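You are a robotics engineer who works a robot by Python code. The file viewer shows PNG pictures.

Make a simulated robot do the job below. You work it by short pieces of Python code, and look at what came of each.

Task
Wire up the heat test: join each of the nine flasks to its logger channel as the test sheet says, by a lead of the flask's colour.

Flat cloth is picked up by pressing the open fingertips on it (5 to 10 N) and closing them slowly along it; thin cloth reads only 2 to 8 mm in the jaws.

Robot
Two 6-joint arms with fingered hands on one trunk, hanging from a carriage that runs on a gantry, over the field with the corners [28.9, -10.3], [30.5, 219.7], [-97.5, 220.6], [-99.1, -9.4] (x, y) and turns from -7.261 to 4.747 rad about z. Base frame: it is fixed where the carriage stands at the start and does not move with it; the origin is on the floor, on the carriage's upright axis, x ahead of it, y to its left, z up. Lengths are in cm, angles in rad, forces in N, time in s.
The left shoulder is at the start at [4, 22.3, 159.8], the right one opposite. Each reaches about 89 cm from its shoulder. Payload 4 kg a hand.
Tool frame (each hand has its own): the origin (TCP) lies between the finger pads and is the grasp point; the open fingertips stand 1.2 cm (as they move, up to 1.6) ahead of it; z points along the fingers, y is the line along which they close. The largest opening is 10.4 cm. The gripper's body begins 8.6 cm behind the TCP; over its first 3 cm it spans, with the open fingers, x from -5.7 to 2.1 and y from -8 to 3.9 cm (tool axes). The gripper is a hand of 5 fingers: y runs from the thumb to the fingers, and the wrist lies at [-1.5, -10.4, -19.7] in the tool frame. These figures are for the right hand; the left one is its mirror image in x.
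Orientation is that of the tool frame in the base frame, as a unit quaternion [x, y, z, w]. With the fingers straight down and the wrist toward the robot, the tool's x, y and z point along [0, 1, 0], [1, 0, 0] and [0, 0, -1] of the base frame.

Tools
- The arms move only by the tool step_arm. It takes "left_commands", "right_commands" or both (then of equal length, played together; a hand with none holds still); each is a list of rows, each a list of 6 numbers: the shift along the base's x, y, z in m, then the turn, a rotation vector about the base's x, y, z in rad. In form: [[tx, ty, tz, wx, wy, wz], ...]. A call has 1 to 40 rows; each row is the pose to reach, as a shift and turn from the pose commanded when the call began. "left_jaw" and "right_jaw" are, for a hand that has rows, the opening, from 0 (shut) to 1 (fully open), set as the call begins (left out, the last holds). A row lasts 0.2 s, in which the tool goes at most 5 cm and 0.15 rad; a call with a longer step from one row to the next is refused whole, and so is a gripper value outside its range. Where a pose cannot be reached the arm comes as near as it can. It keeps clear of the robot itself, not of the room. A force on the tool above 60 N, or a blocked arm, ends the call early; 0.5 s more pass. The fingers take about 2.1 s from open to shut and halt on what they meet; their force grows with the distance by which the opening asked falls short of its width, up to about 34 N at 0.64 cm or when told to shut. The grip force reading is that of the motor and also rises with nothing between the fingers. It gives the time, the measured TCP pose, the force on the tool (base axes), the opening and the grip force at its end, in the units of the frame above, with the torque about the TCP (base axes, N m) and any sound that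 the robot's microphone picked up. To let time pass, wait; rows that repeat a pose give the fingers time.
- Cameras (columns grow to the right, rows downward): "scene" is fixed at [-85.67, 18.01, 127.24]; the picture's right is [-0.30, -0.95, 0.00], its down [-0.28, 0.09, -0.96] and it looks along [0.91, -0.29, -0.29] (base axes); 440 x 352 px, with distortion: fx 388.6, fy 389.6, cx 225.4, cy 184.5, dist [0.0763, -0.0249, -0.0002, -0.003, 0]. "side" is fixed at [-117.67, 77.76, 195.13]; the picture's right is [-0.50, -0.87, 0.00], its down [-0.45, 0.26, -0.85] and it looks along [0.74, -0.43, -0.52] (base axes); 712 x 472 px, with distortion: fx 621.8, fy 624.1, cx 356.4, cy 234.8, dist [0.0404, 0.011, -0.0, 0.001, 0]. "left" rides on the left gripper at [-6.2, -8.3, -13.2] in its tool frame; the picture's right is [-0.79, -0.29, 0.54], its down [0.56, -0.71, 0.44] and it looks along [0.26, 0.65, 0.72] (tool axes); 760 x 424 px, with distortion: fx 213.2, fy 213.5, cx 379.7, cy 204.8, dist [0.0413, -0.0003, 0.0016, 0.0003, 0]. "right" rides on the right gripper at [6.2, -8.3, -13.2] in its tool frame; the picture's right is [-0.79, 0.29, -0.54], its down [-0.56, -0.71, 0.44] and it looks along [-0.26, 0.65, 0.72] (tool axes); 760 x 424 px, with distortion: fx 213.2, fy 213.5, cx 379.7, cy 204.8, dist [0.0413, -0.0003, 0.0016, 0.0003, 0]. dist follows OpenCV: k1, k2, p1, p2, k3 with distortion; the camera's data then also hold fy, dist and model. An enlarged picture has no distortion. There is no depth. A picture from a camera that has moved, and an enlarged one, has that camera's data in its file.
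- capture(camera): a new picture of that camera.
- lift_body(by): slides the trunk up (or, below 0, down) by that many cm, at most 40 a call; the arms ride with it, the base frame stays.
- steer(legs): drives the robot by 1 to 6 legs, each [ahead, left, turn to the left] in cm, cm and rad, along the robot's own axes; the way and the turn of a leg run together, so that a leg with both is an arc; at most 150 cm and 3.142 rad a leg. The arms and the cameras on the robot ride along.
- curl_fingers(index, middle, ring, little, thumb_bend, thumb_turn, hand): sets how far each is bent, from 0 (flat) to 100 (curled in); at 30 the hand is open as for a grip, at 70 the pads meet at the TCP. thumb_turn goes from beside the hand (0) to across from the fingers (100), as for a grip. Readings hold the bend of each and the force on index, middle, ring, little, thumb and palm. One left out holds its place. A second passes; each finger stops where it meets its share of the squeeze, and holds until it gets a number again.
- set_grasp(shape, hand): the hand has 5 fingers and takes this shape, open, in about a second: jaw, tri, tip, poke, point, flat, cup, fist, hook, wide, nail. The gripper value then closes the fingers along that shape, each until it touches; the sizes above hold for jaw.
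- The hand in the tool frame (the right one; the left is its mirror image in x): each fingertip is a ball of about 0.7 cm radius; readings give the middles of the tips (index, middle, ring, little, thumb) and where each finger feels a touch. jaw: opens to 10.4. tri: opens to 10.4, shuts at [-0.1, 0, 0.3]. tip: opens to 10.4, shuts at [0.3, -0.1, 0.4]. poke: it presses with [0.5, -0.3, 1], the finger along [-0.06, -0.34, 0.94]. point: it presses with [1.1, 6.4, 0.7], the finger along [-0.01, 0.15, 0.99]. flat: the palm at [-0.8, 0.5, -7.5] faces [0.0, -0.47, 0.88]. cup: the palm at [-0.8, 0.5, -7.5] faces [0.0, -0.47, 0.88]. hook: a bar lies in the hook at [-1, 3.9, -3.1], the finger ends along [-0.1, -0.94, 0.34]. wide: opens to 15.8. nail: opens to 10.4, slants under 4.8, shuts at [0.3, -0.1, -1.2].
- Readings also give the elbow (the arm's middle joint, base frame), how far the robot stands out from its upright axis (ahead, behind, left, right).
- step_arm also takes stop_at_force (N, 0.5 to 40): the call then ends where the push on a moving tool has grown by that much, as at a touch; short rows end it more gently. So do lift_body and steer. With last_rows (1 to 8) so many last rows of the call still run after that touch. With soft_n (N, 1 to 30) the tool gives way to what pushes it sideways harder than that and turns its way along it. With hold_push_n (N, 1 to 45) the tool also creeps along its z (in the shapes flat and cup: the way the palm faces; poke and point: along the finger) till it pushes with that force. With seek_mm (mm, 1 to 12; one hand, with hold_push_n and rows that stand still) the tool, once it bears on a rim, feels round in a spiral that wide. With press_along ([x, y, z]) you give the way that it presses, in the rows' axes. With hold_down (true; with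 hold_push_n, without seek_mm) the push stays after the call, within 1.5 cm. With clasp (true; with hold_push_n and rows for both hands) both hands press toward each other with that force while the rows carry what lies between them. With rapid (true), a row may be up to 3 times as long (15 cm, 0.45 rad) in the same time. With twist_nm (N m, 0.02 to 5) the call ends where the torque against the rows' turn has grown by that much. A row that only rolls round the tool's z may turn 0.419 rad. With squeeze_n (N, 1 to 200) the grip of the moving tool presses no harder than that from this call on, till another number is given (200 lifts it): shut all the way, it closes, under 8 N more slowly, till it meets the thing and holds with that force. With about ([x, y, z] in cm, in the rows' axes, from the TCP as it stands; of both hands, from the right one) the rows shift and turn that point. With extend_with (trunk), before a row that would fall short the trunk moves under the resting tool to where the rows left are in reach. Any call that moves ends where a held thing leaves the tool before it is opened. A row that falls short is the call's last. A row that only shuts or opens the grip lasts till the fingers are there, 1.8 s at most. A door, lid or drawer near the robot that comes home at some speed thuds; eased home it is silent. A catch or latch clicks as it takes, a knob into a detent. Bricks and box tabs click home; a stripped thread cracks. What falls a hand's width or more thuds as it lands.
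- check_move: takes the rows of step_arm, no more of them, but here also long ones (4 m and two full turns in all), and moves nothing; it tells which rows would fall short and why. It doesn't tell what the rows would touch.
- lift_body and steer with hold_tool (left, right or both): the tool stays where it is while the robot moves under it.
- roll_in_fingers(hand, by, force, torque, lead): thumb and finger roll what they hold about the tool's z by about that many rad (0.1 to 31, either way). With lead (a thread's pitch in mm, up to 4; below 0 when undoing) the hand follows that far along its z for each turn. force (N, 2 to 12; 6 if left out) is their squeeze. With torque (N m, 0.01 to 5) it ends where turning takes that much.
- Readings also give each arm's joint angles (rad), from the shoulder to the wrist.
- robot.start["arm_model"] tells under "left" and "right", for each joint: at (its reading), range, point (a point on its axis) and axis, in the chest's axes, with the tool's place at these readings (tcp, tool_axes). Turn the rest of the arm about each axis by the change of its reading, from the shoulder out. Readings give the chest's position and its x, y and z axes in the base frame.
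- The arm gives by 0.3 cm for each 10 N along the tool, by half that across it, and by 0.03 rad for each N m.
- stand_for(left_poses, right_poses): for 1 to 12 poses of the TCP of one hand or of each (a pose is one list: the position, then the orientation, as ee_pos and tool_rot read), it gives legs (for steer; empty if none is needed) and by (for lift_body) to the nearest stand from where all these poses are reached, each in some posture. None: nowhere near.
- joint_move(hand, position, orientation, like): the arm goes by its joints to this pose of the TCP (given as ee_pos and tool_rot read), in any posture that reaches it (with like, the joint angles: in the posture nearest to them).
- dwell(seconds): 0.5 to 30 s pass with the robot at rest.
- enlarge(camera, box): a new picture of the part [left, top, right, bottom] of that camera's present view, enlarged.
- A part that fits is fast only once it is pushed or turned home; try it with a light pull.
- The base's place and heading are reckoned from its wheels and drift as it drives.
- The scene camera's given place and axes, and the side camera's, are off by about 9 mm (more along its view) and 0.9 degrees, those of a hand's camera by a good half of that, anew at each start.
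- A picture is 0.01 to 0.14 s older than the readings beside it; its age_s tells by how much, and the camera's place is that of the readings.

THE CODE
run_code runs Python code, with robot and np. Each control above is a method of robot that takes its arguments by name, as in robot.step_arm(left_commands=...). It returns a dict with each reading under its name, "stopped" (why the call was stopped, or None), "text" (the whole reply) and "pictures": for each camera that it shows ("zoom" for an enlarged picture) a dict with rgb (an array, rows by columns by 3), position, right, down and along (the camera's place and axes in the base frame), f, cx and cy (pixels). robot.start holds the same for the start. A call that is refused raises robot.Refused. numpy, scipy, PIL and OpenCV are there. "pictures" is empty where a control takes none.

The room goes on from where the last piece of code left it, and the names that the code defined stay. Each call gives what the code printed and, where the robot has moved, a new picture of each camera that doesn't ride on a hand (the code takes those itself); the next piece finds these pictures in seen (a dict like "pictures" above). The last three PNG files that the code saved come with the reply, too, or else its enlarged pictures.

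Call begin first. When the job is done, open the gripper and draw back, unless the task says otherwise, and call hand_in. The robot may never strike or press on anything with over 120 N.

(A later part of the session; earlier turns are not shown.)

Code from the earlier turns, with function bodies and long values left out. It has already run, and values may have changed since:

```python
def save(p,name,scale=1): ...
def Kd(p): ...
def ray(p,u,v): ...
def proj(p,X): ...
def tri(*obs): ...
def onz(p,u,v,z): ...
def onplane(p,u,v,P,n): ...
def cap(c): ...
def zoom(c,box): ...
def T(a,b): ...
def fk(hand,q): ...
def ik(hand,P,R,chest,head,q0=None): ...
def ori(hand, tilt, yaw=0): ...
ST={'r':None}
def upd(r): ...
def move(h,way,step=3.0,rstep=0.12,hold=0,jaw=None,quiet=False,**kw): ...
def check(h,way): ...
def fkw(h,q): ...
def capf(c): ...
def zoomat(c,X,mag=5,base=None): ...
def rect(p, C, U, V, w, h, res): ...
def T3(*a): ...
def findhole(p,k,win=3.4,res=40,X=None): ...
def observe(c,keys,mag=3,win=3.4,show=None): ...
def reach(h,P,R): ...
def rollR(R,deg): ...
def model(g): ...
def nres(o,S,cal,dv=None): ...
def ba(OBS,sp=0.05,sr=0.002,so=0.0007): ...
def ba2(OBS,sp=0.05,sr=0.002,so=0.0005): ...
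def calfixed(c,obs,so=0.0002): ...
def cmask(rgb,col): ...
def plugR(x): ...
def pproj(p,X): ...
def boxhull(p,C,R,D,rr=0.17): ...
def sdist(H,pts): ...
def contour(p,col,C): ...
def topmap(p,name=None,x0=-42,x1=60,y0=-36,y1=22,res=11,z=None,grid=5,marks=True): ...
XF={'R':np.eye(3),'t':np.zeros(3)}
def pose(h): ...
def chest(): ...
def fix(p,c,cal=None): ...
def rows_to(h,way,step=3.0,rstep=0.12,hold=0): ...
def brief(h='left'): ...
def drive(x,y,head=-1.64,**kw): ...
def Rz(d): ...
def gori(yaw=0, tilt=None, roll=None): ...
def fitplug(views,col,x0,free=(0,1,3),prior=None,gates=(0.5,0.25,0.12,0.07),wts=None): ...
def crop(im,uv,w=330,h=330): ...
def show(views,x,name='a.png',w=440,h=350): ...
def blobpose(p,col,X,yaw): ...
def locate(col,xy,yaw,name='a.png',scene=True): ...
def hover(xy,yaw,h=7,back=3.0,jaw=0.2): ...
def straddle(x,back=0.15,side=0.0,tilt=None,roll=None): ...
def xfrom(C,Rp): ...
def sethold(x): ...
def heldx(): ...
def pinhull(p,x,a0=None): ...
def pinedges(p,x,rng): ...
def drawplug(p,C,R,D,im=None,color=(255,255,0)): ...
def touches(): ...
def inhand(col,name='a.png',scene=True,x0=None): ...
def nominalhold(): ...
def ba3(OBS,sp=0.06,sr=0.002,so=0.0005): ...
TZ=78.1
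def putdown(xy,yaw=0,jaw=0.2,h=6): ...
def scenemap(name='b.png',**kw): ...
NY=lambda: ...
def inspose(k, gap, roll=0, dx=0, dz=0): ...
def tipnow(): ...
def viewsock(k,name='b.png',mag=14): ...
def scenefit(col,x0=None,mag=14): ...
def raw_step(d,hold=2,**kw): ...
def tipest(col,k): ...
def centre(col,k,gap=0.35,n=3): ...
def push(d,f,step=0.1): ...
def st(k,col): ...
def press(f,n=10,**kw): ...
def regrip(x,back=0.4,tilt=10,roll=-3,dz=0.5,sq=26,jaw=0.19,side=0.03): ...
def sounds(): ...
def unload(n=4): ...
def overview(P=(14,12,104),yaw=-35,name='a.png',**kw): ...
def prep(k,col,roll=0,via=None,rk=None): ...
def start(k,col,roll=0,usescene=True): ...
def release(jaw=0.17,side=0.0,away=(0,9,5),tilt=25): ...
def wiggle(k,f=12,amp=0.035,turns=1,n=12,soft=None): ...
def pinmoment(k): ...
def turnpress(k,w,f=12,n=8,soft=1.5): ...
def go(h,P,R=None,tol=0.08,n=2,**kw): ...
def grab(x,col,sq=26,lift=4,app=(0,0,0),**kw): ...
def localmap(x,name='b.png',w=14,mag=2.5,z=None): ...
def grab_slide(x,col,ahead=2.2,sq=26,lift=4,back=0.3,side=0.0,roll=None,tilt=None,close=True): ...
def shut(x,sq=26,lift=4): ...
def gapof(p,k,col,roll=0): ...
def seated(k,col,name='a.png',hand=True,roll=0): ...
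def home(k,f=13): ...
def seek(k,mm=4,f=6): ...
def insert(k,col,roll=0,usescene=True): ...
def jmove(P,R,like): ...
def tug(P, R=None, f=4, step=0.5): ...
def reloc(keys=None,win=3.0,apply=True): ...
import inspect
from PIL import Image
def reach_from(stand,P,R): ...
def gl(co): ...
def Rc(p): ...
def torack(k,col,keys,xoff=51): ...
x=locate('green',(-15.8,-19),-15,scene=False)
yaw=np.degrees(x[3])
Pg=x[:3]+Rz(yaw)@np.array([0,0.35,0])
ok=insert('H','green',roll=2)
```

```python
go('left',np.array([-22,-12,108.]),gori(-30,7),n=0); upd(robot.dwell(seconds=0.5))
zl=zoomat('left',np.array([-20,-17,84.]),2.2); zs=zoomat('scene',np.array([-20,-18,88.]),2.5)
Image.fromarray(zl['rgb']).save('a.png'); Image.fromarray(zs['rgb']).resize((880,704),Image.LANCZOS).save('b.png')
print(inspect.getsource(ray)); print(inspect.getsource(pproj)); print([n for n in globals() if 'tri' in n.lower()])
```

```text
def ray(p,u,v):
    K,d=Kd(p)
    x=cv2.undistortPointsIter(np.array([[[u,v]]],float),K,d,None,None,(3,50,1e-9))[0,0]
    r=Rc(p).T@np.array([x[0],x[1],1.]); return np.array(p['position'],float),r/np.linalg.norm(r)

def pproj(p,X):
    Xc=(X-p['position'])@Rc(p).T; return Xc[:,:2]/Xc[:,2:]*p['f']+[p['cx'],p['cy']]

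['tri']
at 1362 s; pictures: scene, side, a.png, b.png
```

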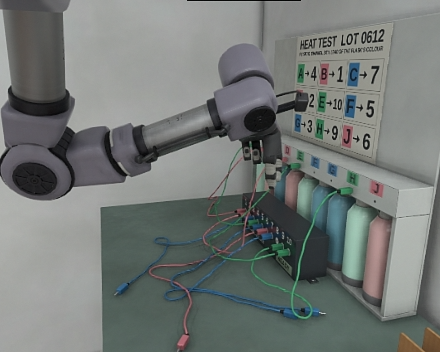

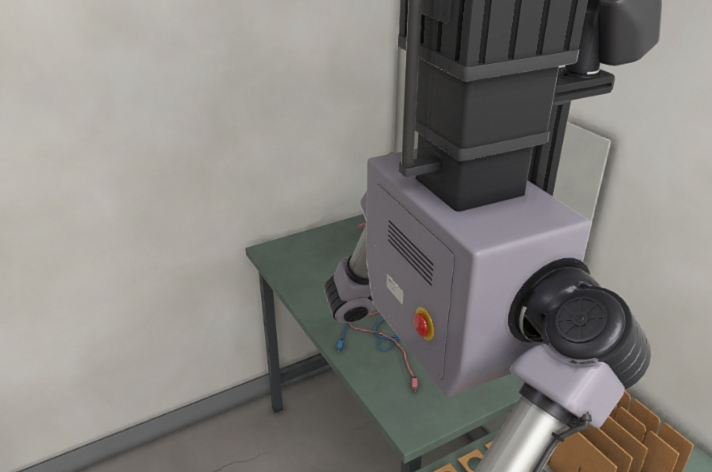

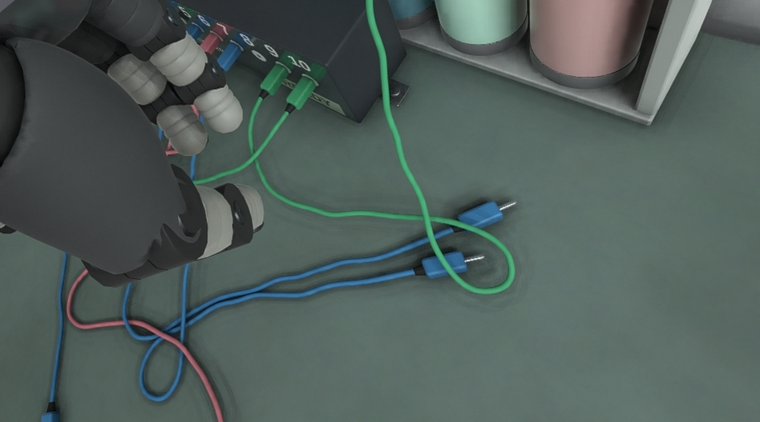

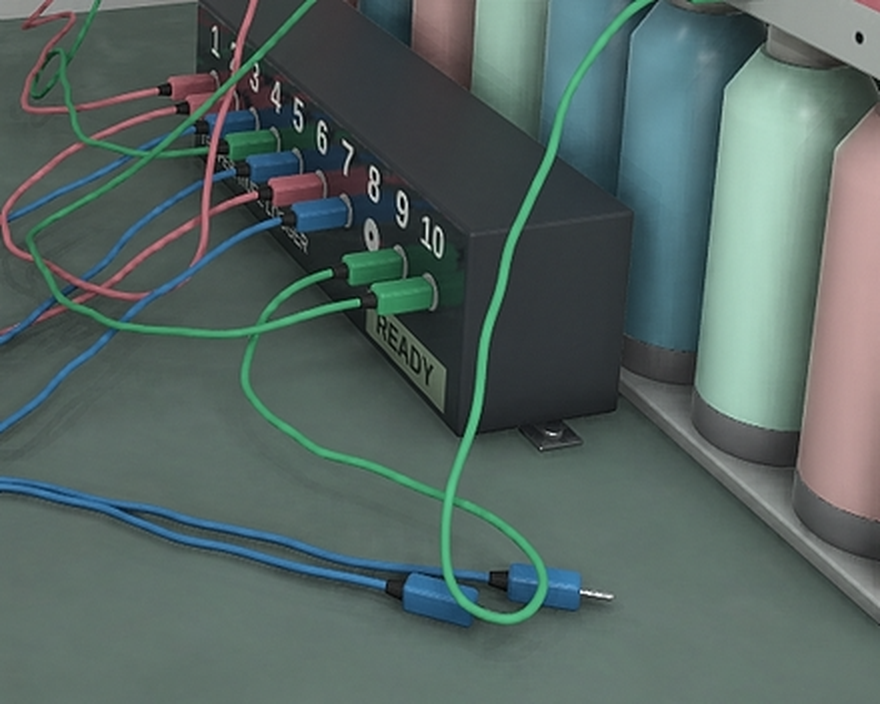

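```python
from scipy.interpolate import interp1d
def dens(pts,n=300):
    pts=np.array(pts,float); s=np.r_[0,np.cumsum(np.linalg.norm(np.diff(pts,axis=0),axis=1))]
    return interp1d(s,pts,axis=0,kind='quadratic')(np.linspace(0,s[-1],n))
A_=dens([(262,97),(251,130),(262,175),(285,202),(325,214),(380,215),(428,218),(470,228),(505,250),(512,275),(490,291),(460,282),(440,255),(428,218),(400,150),(383,70),(370,5)],40)
B_=dens([(335,272),(275,300),(245,370),(265,415),(320,452),(370,467),(450,497),(505,525),(540,570),(535,605),(505,622),(465,600),(447,550),(450,497),(478,400),(490,320),(545,170),(580,60),(645,3)],600)/2
def rays(p,uv):
    d=np.c_[(uv-[p['cx'],p['cy']])/p['f'],np.ones(len(uv))]@Rc(p); return d/np.linalg.norm(d,axis=1)[:,None]
ra,rb=rays(zl,A_),rays(zs,B_); oa,ob=np.array(zl['position']),np.array(zs['position'])
for i_,a_ in enumerate(ra):
    j0=int(i_/40*520); js=np.arange(max(0,j0-90),min(600,j0+110))
    n_=np.cross(a_,rb[js]); dd=np.abs((n_@(ob-oa))/np.linalg.norm(n_,axis=1)); j_=js[np.argmin(dd)]
    t_=np.linalg.lstsq(np.c_[a_,-rb[j_]],ob-oa,rcond=None)[0]
    if i_%2==0: print(i_,j_,oa+t_[0]*a_,round(dd.min(),2))
```

```text
0 0 [ -4.15 -20.28  84.25] 0.01
2 27 [ -5.41 -16.8   84.13] 0.03
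4 40 [ -9.05 -14.32  85.15] 0.0
6 81 [-10.46 -13.46  81.59] 0.02
8 108 [-13.56 -14.23  81.06] 0.02
10 137 [-16.47 -15.74  81.32] 0.01
12 165 [-19.01 -17.31  81.59] 0.03
14 192 [-21.42 -18.59  81.72] 0.01
16 216 [-23.76 -19.42  81.8 ] 0.0
18 245 [-25.85 -19.86  80.6 ] 0.01
20 227 [-27.87 -17.79  83.9 ] 0.01
22 293 [-26.4  -16.23  80.59] 0.01
24 330 [-24.64 -15.97  83.  ] 0.06
26 358 [-23.17 -17.15  84.61] 0.01
28 291 [-18.4  -21.02  74.1 ] 0.0
30 419 [-20.67 -19.58  88.74] 0.0
32 451 [-19.72 -20.7   91.17] 0.0
34 477 [-18.75 -22.19  92.89] 0.02
36 506 [-18.14 -23.39  95.2 ] 0.02
38 539 [-18.12 -23.98  98.32] 0.01
at 1362 s; pictures: none, as the robot has not moved
```

```python
go('left',np.array([-20,-14,108.]),gori(-40,7),n=0)
drive(-53,42,stop_at_force=5)
upd(robot.lift_body(by=-10.8,stop_at_force=5)); brief(); print(chest()[0])
hover((-13,-6),-45,h=8,jaw=0.2); brief(); upd(robot.dwell(seconds=0.5))
localmap(np.array([-14,-7,TZ+0.3,0,0,0]),w=20,mag=1.8)
Image.fromarray(zoomat('left',np.array([-13,-6,TZ]),3)['rgb']).save('a.png')
```

```text
drive [-53.19  41.8  146.26] None
t 1374.3 P [-12.33   0.44  97.44] F [0.5, 0.3, -0.4] w 1.89 ff [0.0, 0.0] 0.1 stop None
[-53.16  41.75 135.47]
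q [-0.236, 0.44, 0.0, 1.824, -0.138, -1.114, 1.162]
t 1376.1 P [-10.82  -3.85  86.07] F [0.1, 0.5, -0.1] w 1.96 ff [0.0, 0.0] 0.1 stop None
at 1377 s; pictures: scene, side, b.png, a.png
```

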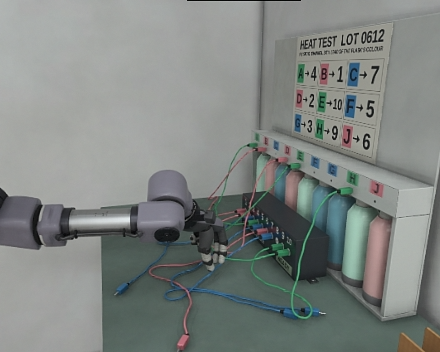

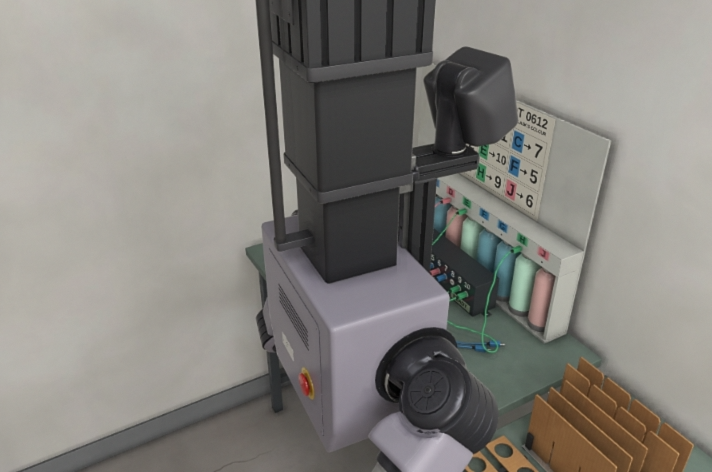

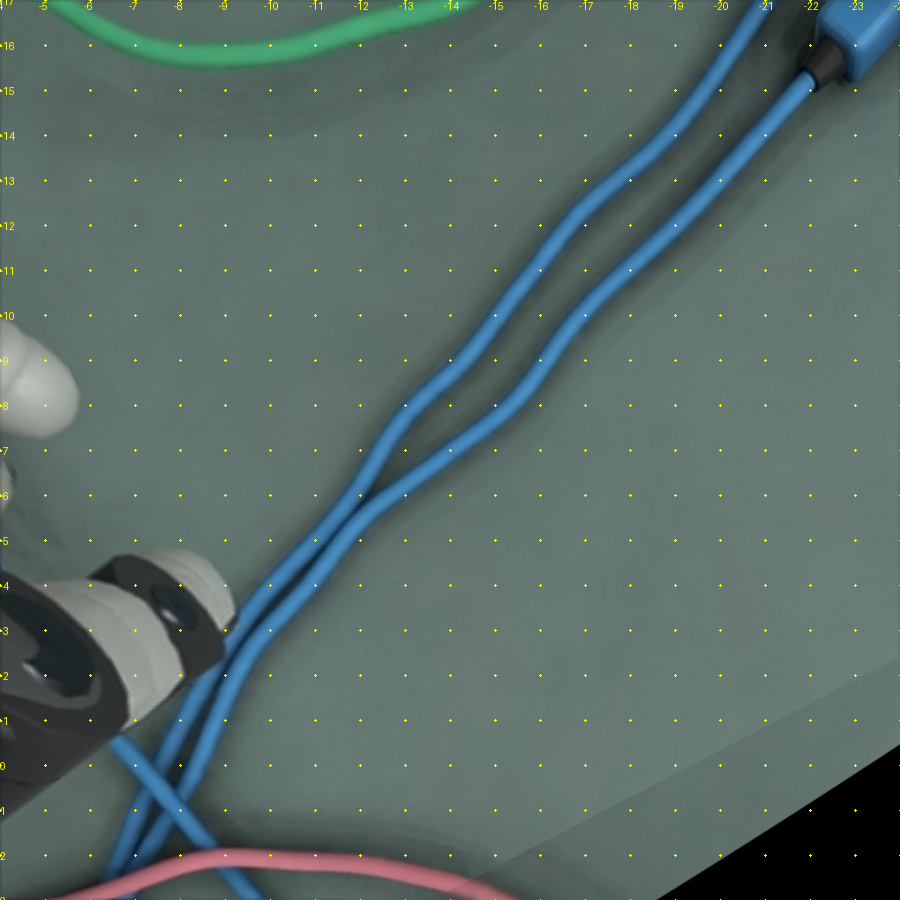

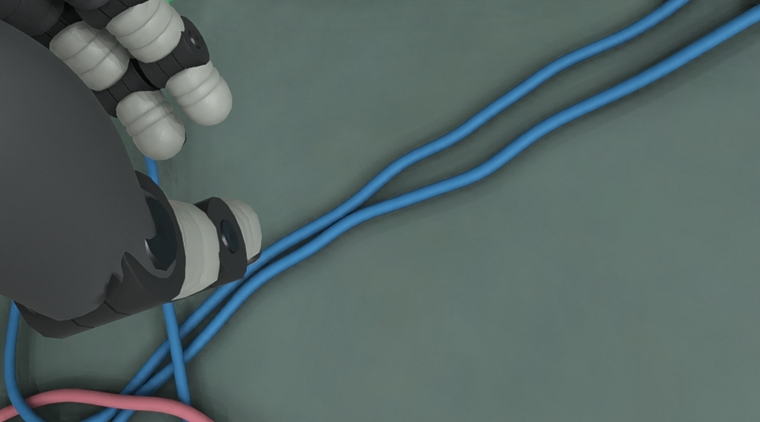

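```python
R=gori(-45); Pc=np.array([-14.65,-8.35,TZ])
go('left',Pc+[0,0,4],R,jaw=0.27,n=0); go('left',Pc+[0,0,2.4],R,n=1,tol=0.2)
r=upd(robot.step_arm(left_commands=rows_to('left',[(Pc+[0,0,0.7],R)],0.15),stop_at_force=2.0)); Pn,Rn=pose('left'); print(Pn,r['left_force'],r.get('left_touch'))
Image.fromarray(zoomat('left',Pc,4)['rgb']).save('a.png')
raw_step([0,0,0.0],hold=8,left_jaw=0,squeeze_n=12); brief(); print(touches())
r=move('left',[(Pn+[0,0,1.5],Rn)],step=0.3); print(touches())
Image.fromarray(zoomat('left',Pc+[0,0,1],4)['rgb']).save('b.png')
```

```text
[-14.48  -8.21  79.41] [-0.3, 0.2, 0.7] [None, None, None, None, [0.58, -2.51, 1.23]]
t 1384.0 P [-14.55  -8.26  79.4 ] F [-0.4, 0.4, 2.0] w 0.02 ff [0.0, 0.7] 0.0 stop None
[(1, array([1.3 , 0.02, 1.25]))]
t 1385.7 P [-14.5   -8.13  80.91] F [-0.6, -0.8, -0.2] w 0.02 ff [0.0, 0.1] 0.0 stop None
[]
at 1386 s; pictures: scene, side, a.png, b.png
```

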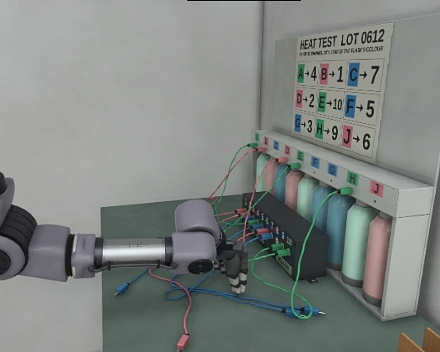

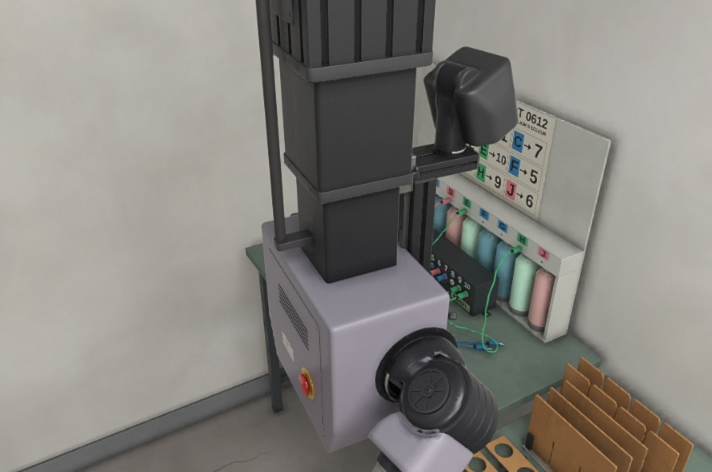

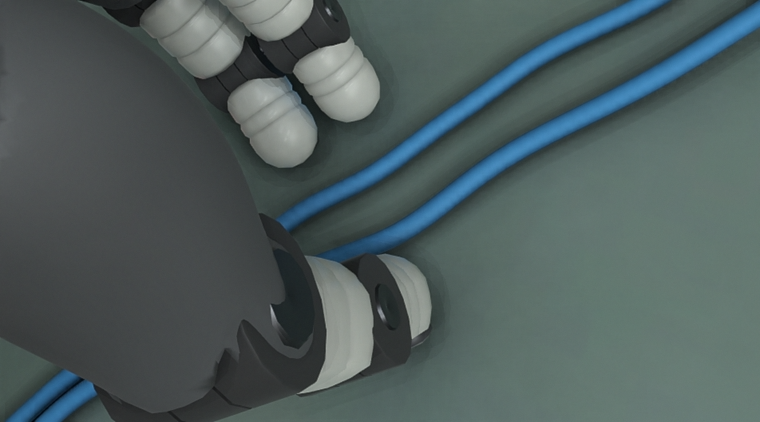

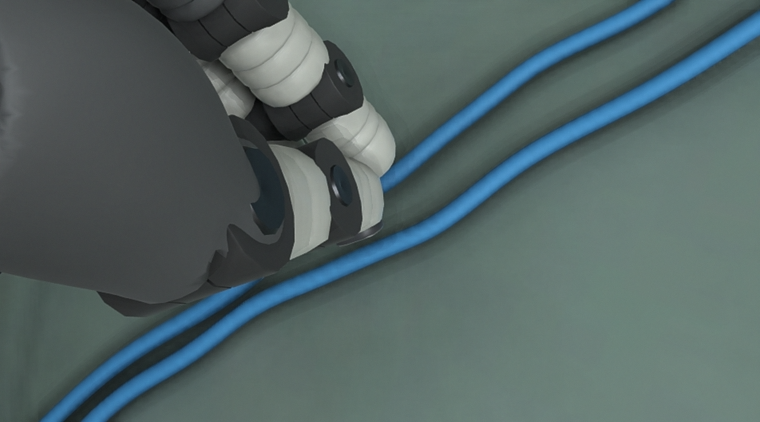

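```python
R=gori(-45,0,-4); Pc=np.array([-14.6,-8.4,TZ])
go('left',Pc+[0,0,2.6],R,jaw=0.22,n=0,hold=4); go('left',Pc+[0,0,2.2],R,n=1,tol=0.15)
r=upd(robot.step_arm(left_commands=rows_to('left',[(Pc+[0,0,0.7],R)],0.12),stop_at_force=2.0)); print(pose('left')[0],r['left_force'],r.get('left_touch'))
raw_step([0,0,0],hold=4,left_jaw=0.11); brief(); print(touches())
r=upd(robot.step_arm(left_commands=[[0,0,-0.0005*i,0,0,0] for i in range(1,13)],stop_at_force=4.0)); print(pose('left')[0],r['left_force'],r.get('left_touch'))
Image.fromarray(zoomat('left',Pc,5)['rgb']).save('a.png')
raw_step([0,0,0.0],hold=6,left_jaw=0,squeeze_n=8); brief(); print(touches(),ST['r']['left_fingertips'])
Image.fromarray(zoomat('left',Pc,5)['rgb']).save('b.png')
Image.fromarray(zoomat('scene',Pc,12)['rgb']).save('c.png')
```

```text
[-14.57  -8.34  79.37] [0.9, -0.1, 0.4] [None, None, None, None, [-0.36, -2.32, 1.18]]
t 1395.2 P [-14.59  -8.29  79.46] F [-0.5, -0.2, 0.7] w 1.2 ff [0.0, 0.1] 0.1 stop None
[]
[-14.65  -8.36  79.38] [-1.1, 0.2, 0.6] [None, None, None, None, [-0.36, -1.72, 1.15]]
t 1398.7 P [-14.53  -8.53  79.54] F [0.4, -1.7, 2.5] w 0.0 ff [0.0, 0.0] 0.1 stop None
[] [[-0.55, 0.35, 0.33], [0.98, 0.06, 0.46], [2.75, -0.66, -6.51], [4.24, -0.83, -7.0], [0.07, -0.28, 0.35]]
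at 1399 s; pictures: scene, side, a.png, b.png, c.png
```

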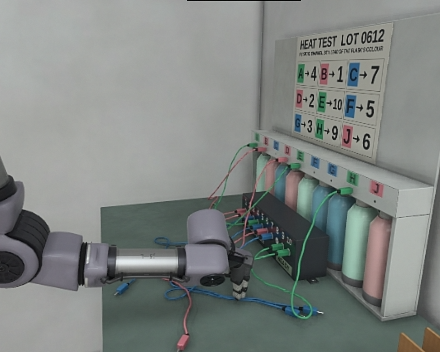

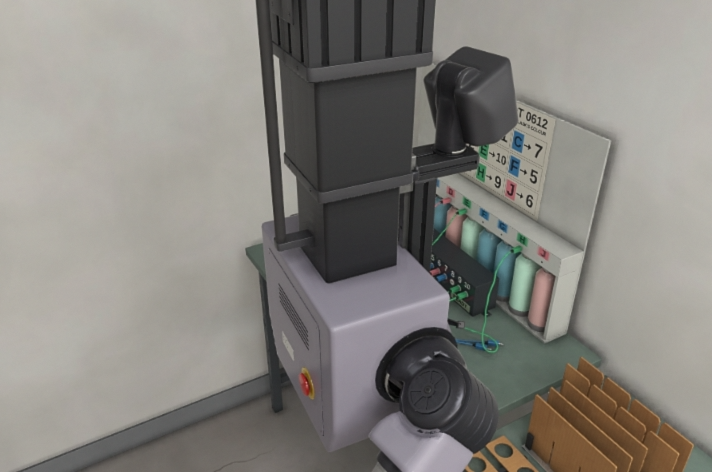

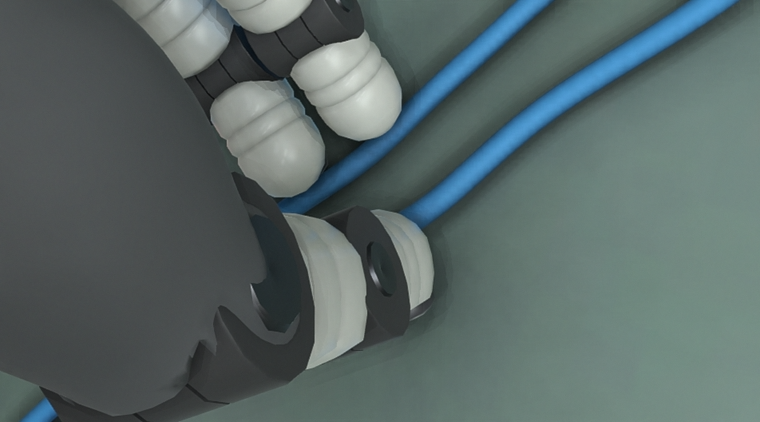

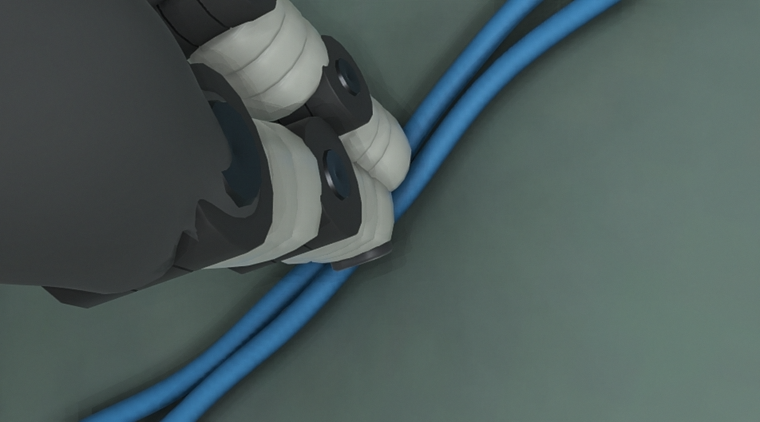

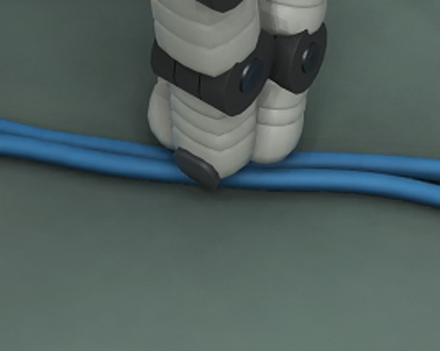

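```python
d_=np.array([0.45,0.89,0]); d_=XF['R'].T@d_
rows=[[0,0,0,0,0,0]]*3+[list(d_*0.004*i)+[0,0,0] for i in range(1,11)]
r=upd(robot.step_arm(left_commands=rows,hold_push_n=4)); brief(); print(touches())
P,R=pose('left')
Image.fromarray(zoomat('left',P+[-3,-3,-1],2.5)['rgb']).save('b.png')
Image.fromarray(zoomat('scene',np.array([-18,-12,79.]),5)['rgb']).resize((880,704),Image.LANCZOS).save('c.png')
```

```text
t 1401.8 P [-12.81  -5.05  79.5 ] F [-0.5, -3.2, 4.1] w 0.0 ff [0.0, 0.0] 0.0 stop None
[]
at 1402 s; pictures: scene, side, b.png, c.png
```

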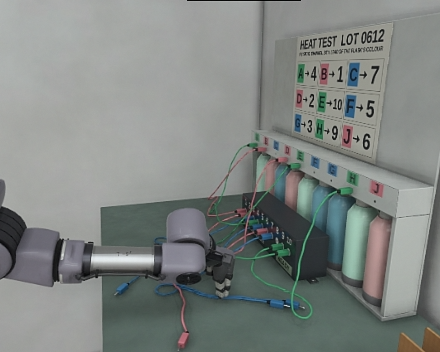

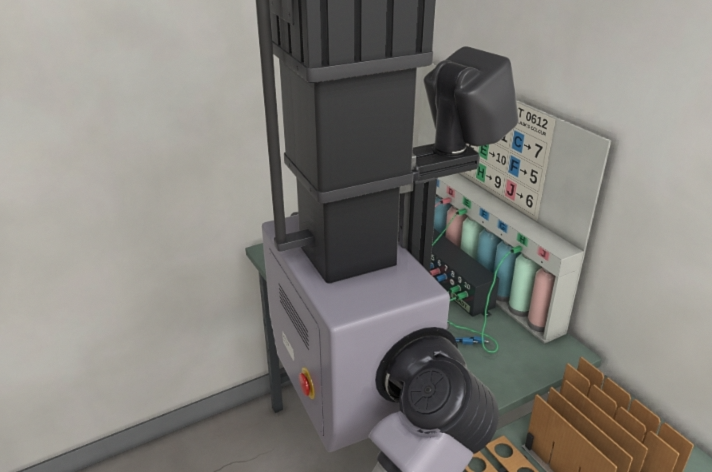

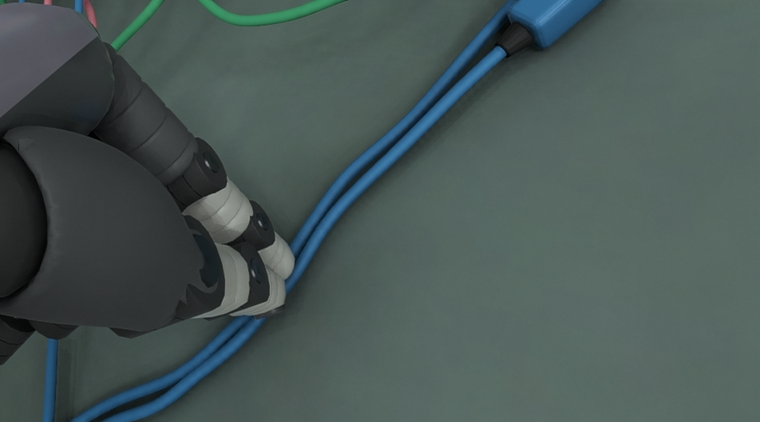

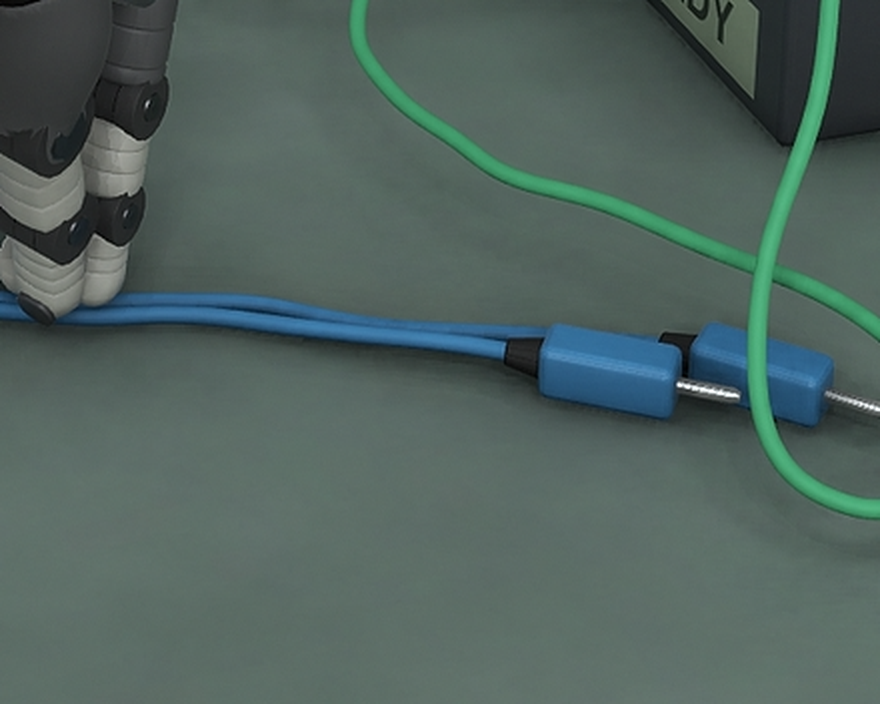

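```python
def drag(d,L,f=3.5,pre=2):
    d=np.array([d[0],d[1],0.]); d=XF['R'].T@d/np.linalg.norm(d); n=int(np.ceil(L/0.4))
    rows=[[0,0,0,0,0,0]]*pre+[list(d*L/100*i/n)+[0,0,0] for i in range(1,n+1)]
    r=upd(robot.step_arm(left_commands=rows,hold_push_n=f)); brief()
drag((0.15,1),5.3)
P,R=pose('left'); move('left',[(P+[0,0,6],R)],step=0.8); upd(robot.dwell(seconds=0.5))
localmap(np.array([-16,-7,TZ+0.3,0,0,0]),w=24,mag=1.6)
Image.fromarray(zoomat('scene',np.array([-15,-7,79.]),3)['rgb']).resize((880,704),Image.LANCZOS).save('c.png')
```

```text
t 1405.3 P [-11.91   0.22  79.51] F [-0.4, -1.4, 4.3] w 0.0 ff [0.0, 0.0] 0.1 stop None
t 1407.3 P [-11.83   0.48  85.4 ] F [-0.1, 0.2, 0.0] w 0.0 ff [0.0, 0.0] 0.0 stop None
at 1410 s; pictures: scene, side, b.png, c.png
```

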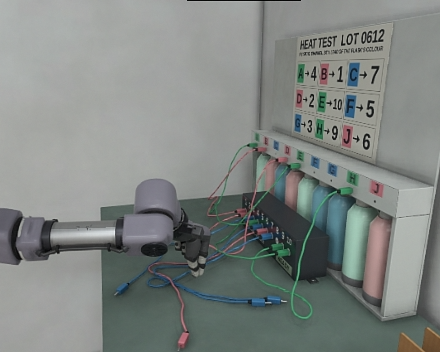

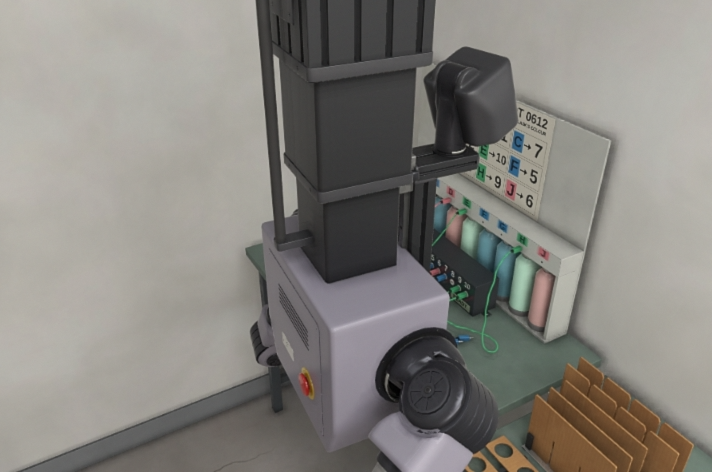

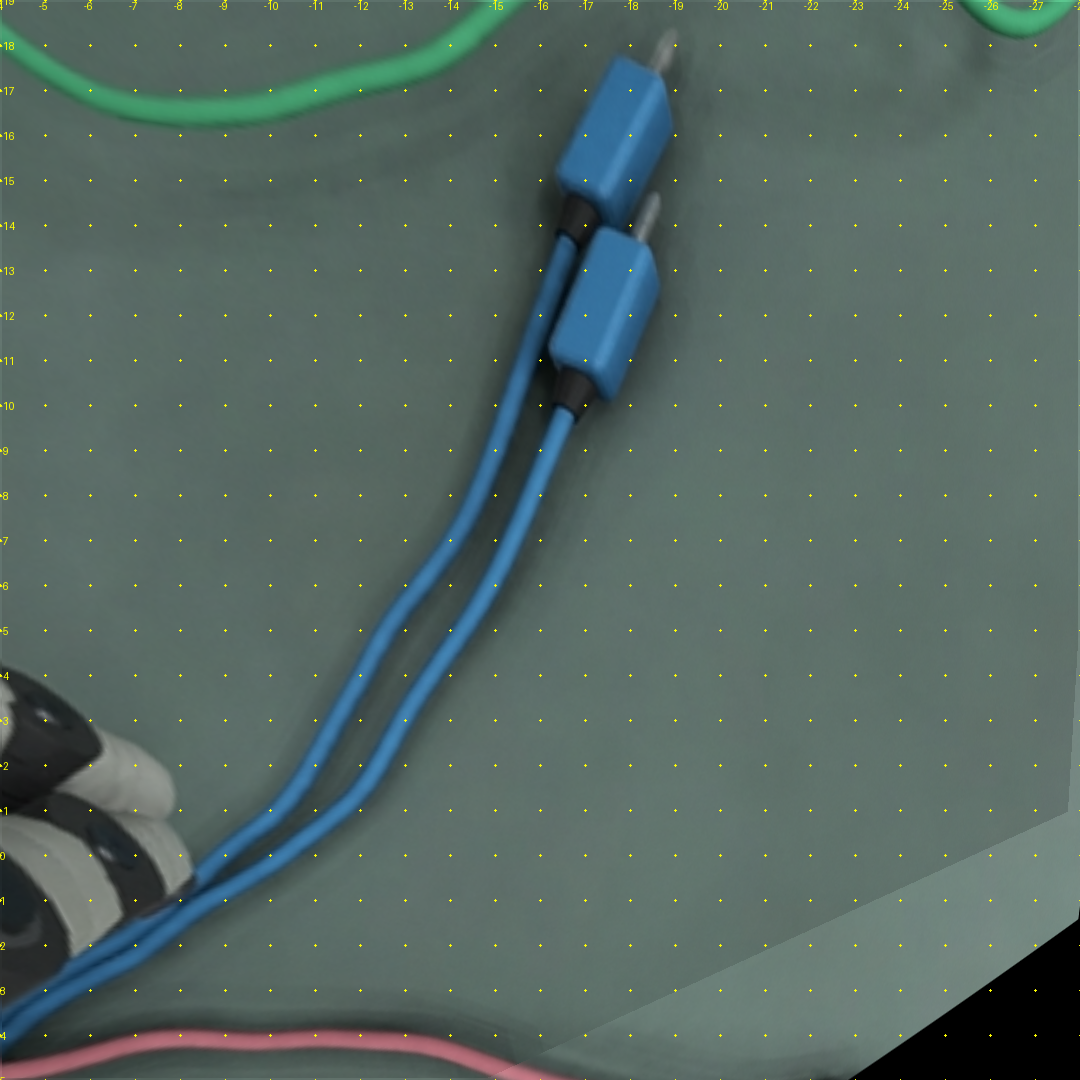

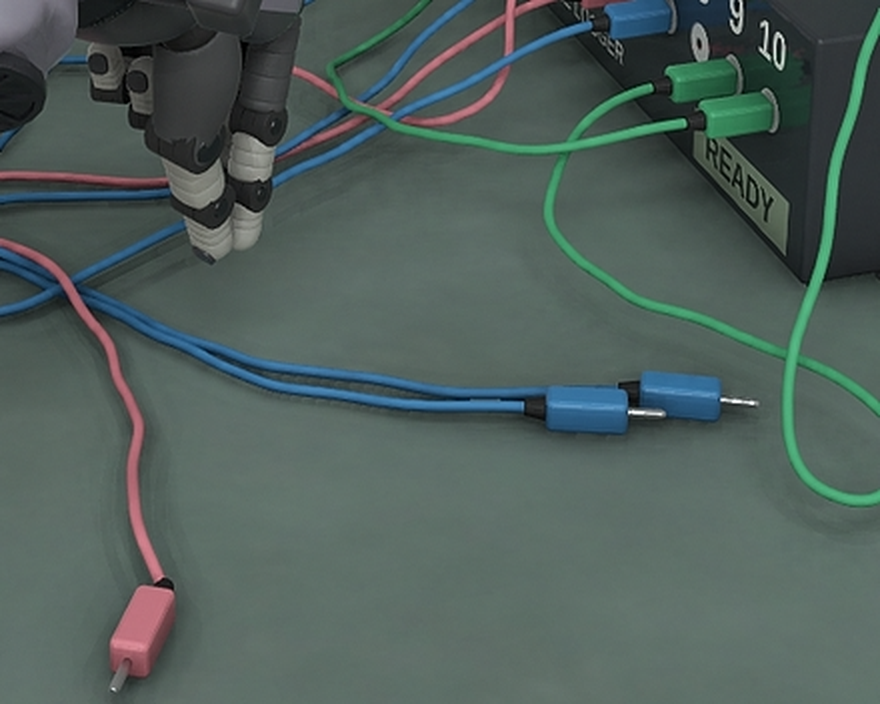

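```python
def presscord(xy,yaw):
    R=gori(yaw,0,-4); Pc=np.array([xy[0],xy[1],TZ])
    go('left',Pc+[0,0,4],R,jaw=0,n=0); go('left',Pc+[0,0,2.4],R,n=1,tol=0.12)
    r=upd(robot.step_arm(left_commands=rows_to('left',[(Pc+[0,0,0.9],R)],0.12),stop_at_force=2.0)); print('press',pose('left')[0],r['left_force'],r.get('left_touch'))
presscord((-14.75,-5.4),-32)
drag((-0.4,0.92),7.5,pre=3)
P,R=pose('left'); move('left',[(P+[0,0,7],R)],step=0.8); upd(robot.dwell(seconds=0.5))
localmap(np.array([-16,-7,TZ+0.3,0,0,0]),w=24,mag=1.6)
scenemap('c.png',y1=30)
```

```text
press [-14.8   -5.47  79.39] [-0.9, 1.0, 1.0] None
t 1422.4 P [-17.59   1.25  79.41] F [0.6, -1.3, 3.3] w 0.0 ff [0.0, 0.0] 0.0 stop None
t 1424.7 P [-17.61   1.57  86.02] F [-0.3, 0.2, 0.9] w 0.0 ff [0.1, 0.1] 0.0 stop None
at 1428 s; pictures: scene, side, b.png, c.png
```

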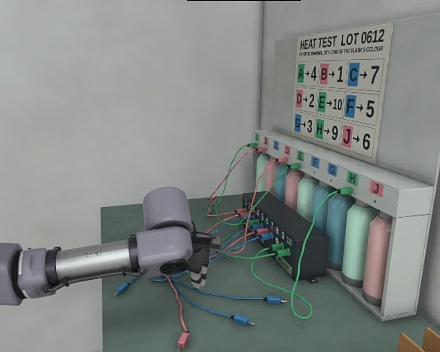

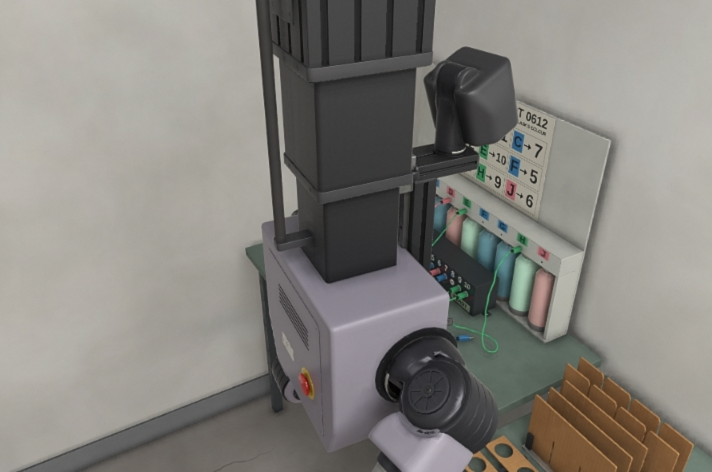

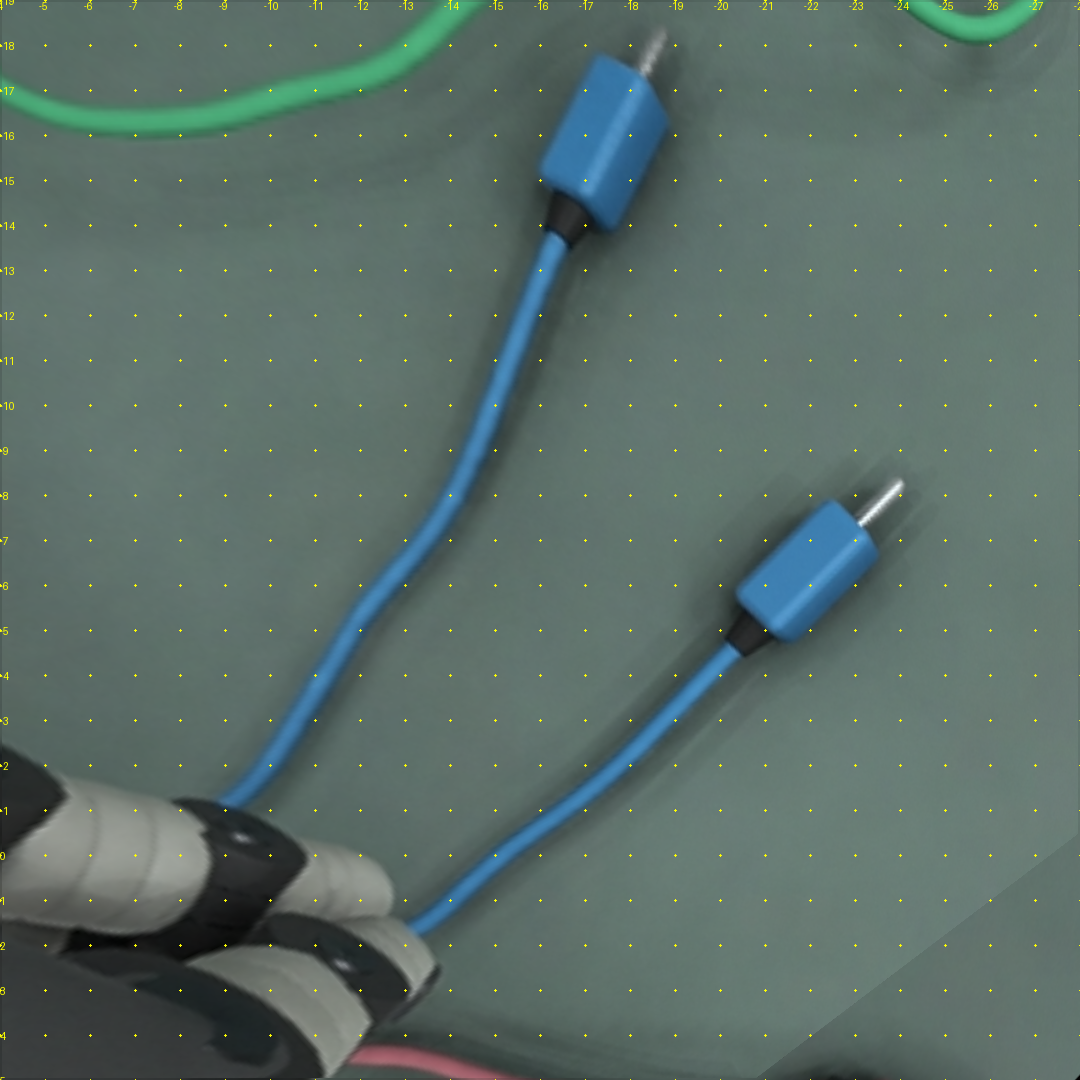

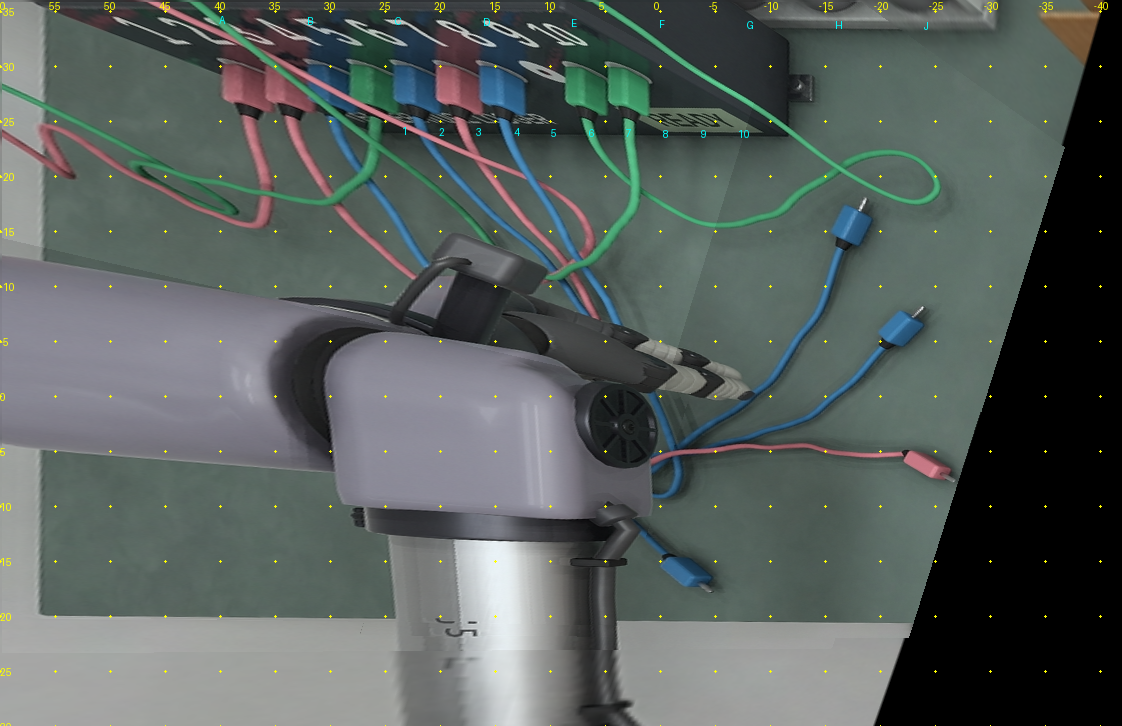

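```python
presscord((-14.6,-9.0),-20)
drag((0.2,1),6.5,pre=3)
P,R=pose('left'); move('left',[(P+[0,0,7],R)],step=0.8); upd(robot.dwell(seconds=0.5))
go('left',np.array([-10,-4,106.]),gori(-40),jaw=0.18,n=0); upd(robot.dwell(seconds=0.5))
Image.fromarray(zoomat('left',np.array([-4,0,TZ]),1.7)['rgb']).resize((1520,848),Image.LANCZOS).save('a.png')
Image.fromarray(zoomat('scene',np.array([0,0,80.]),3)['rgb']).resize((880,704),Image.LANCZOS).save('b.png')
scenemap('c.png',y1=30)
```

```text
press [-14.44  -9.32  79.53] [-0.4, 0.4, 1.2] None
t 1440.2 P [-13.24  -3.    79.38] F [-0.5, -2.2, 3.2] w 0.0 ff [0.0, 0.0] 0.0 stop None
t 1442.5 P [-13.24  -2.88  86.38] F [-0.1, 0.6, -0.7] w 0.0 ff [0.0, 0.0] 0.0 stop None
at 1446 s; pictures: scene, side, a.png, b.png, c.png
```

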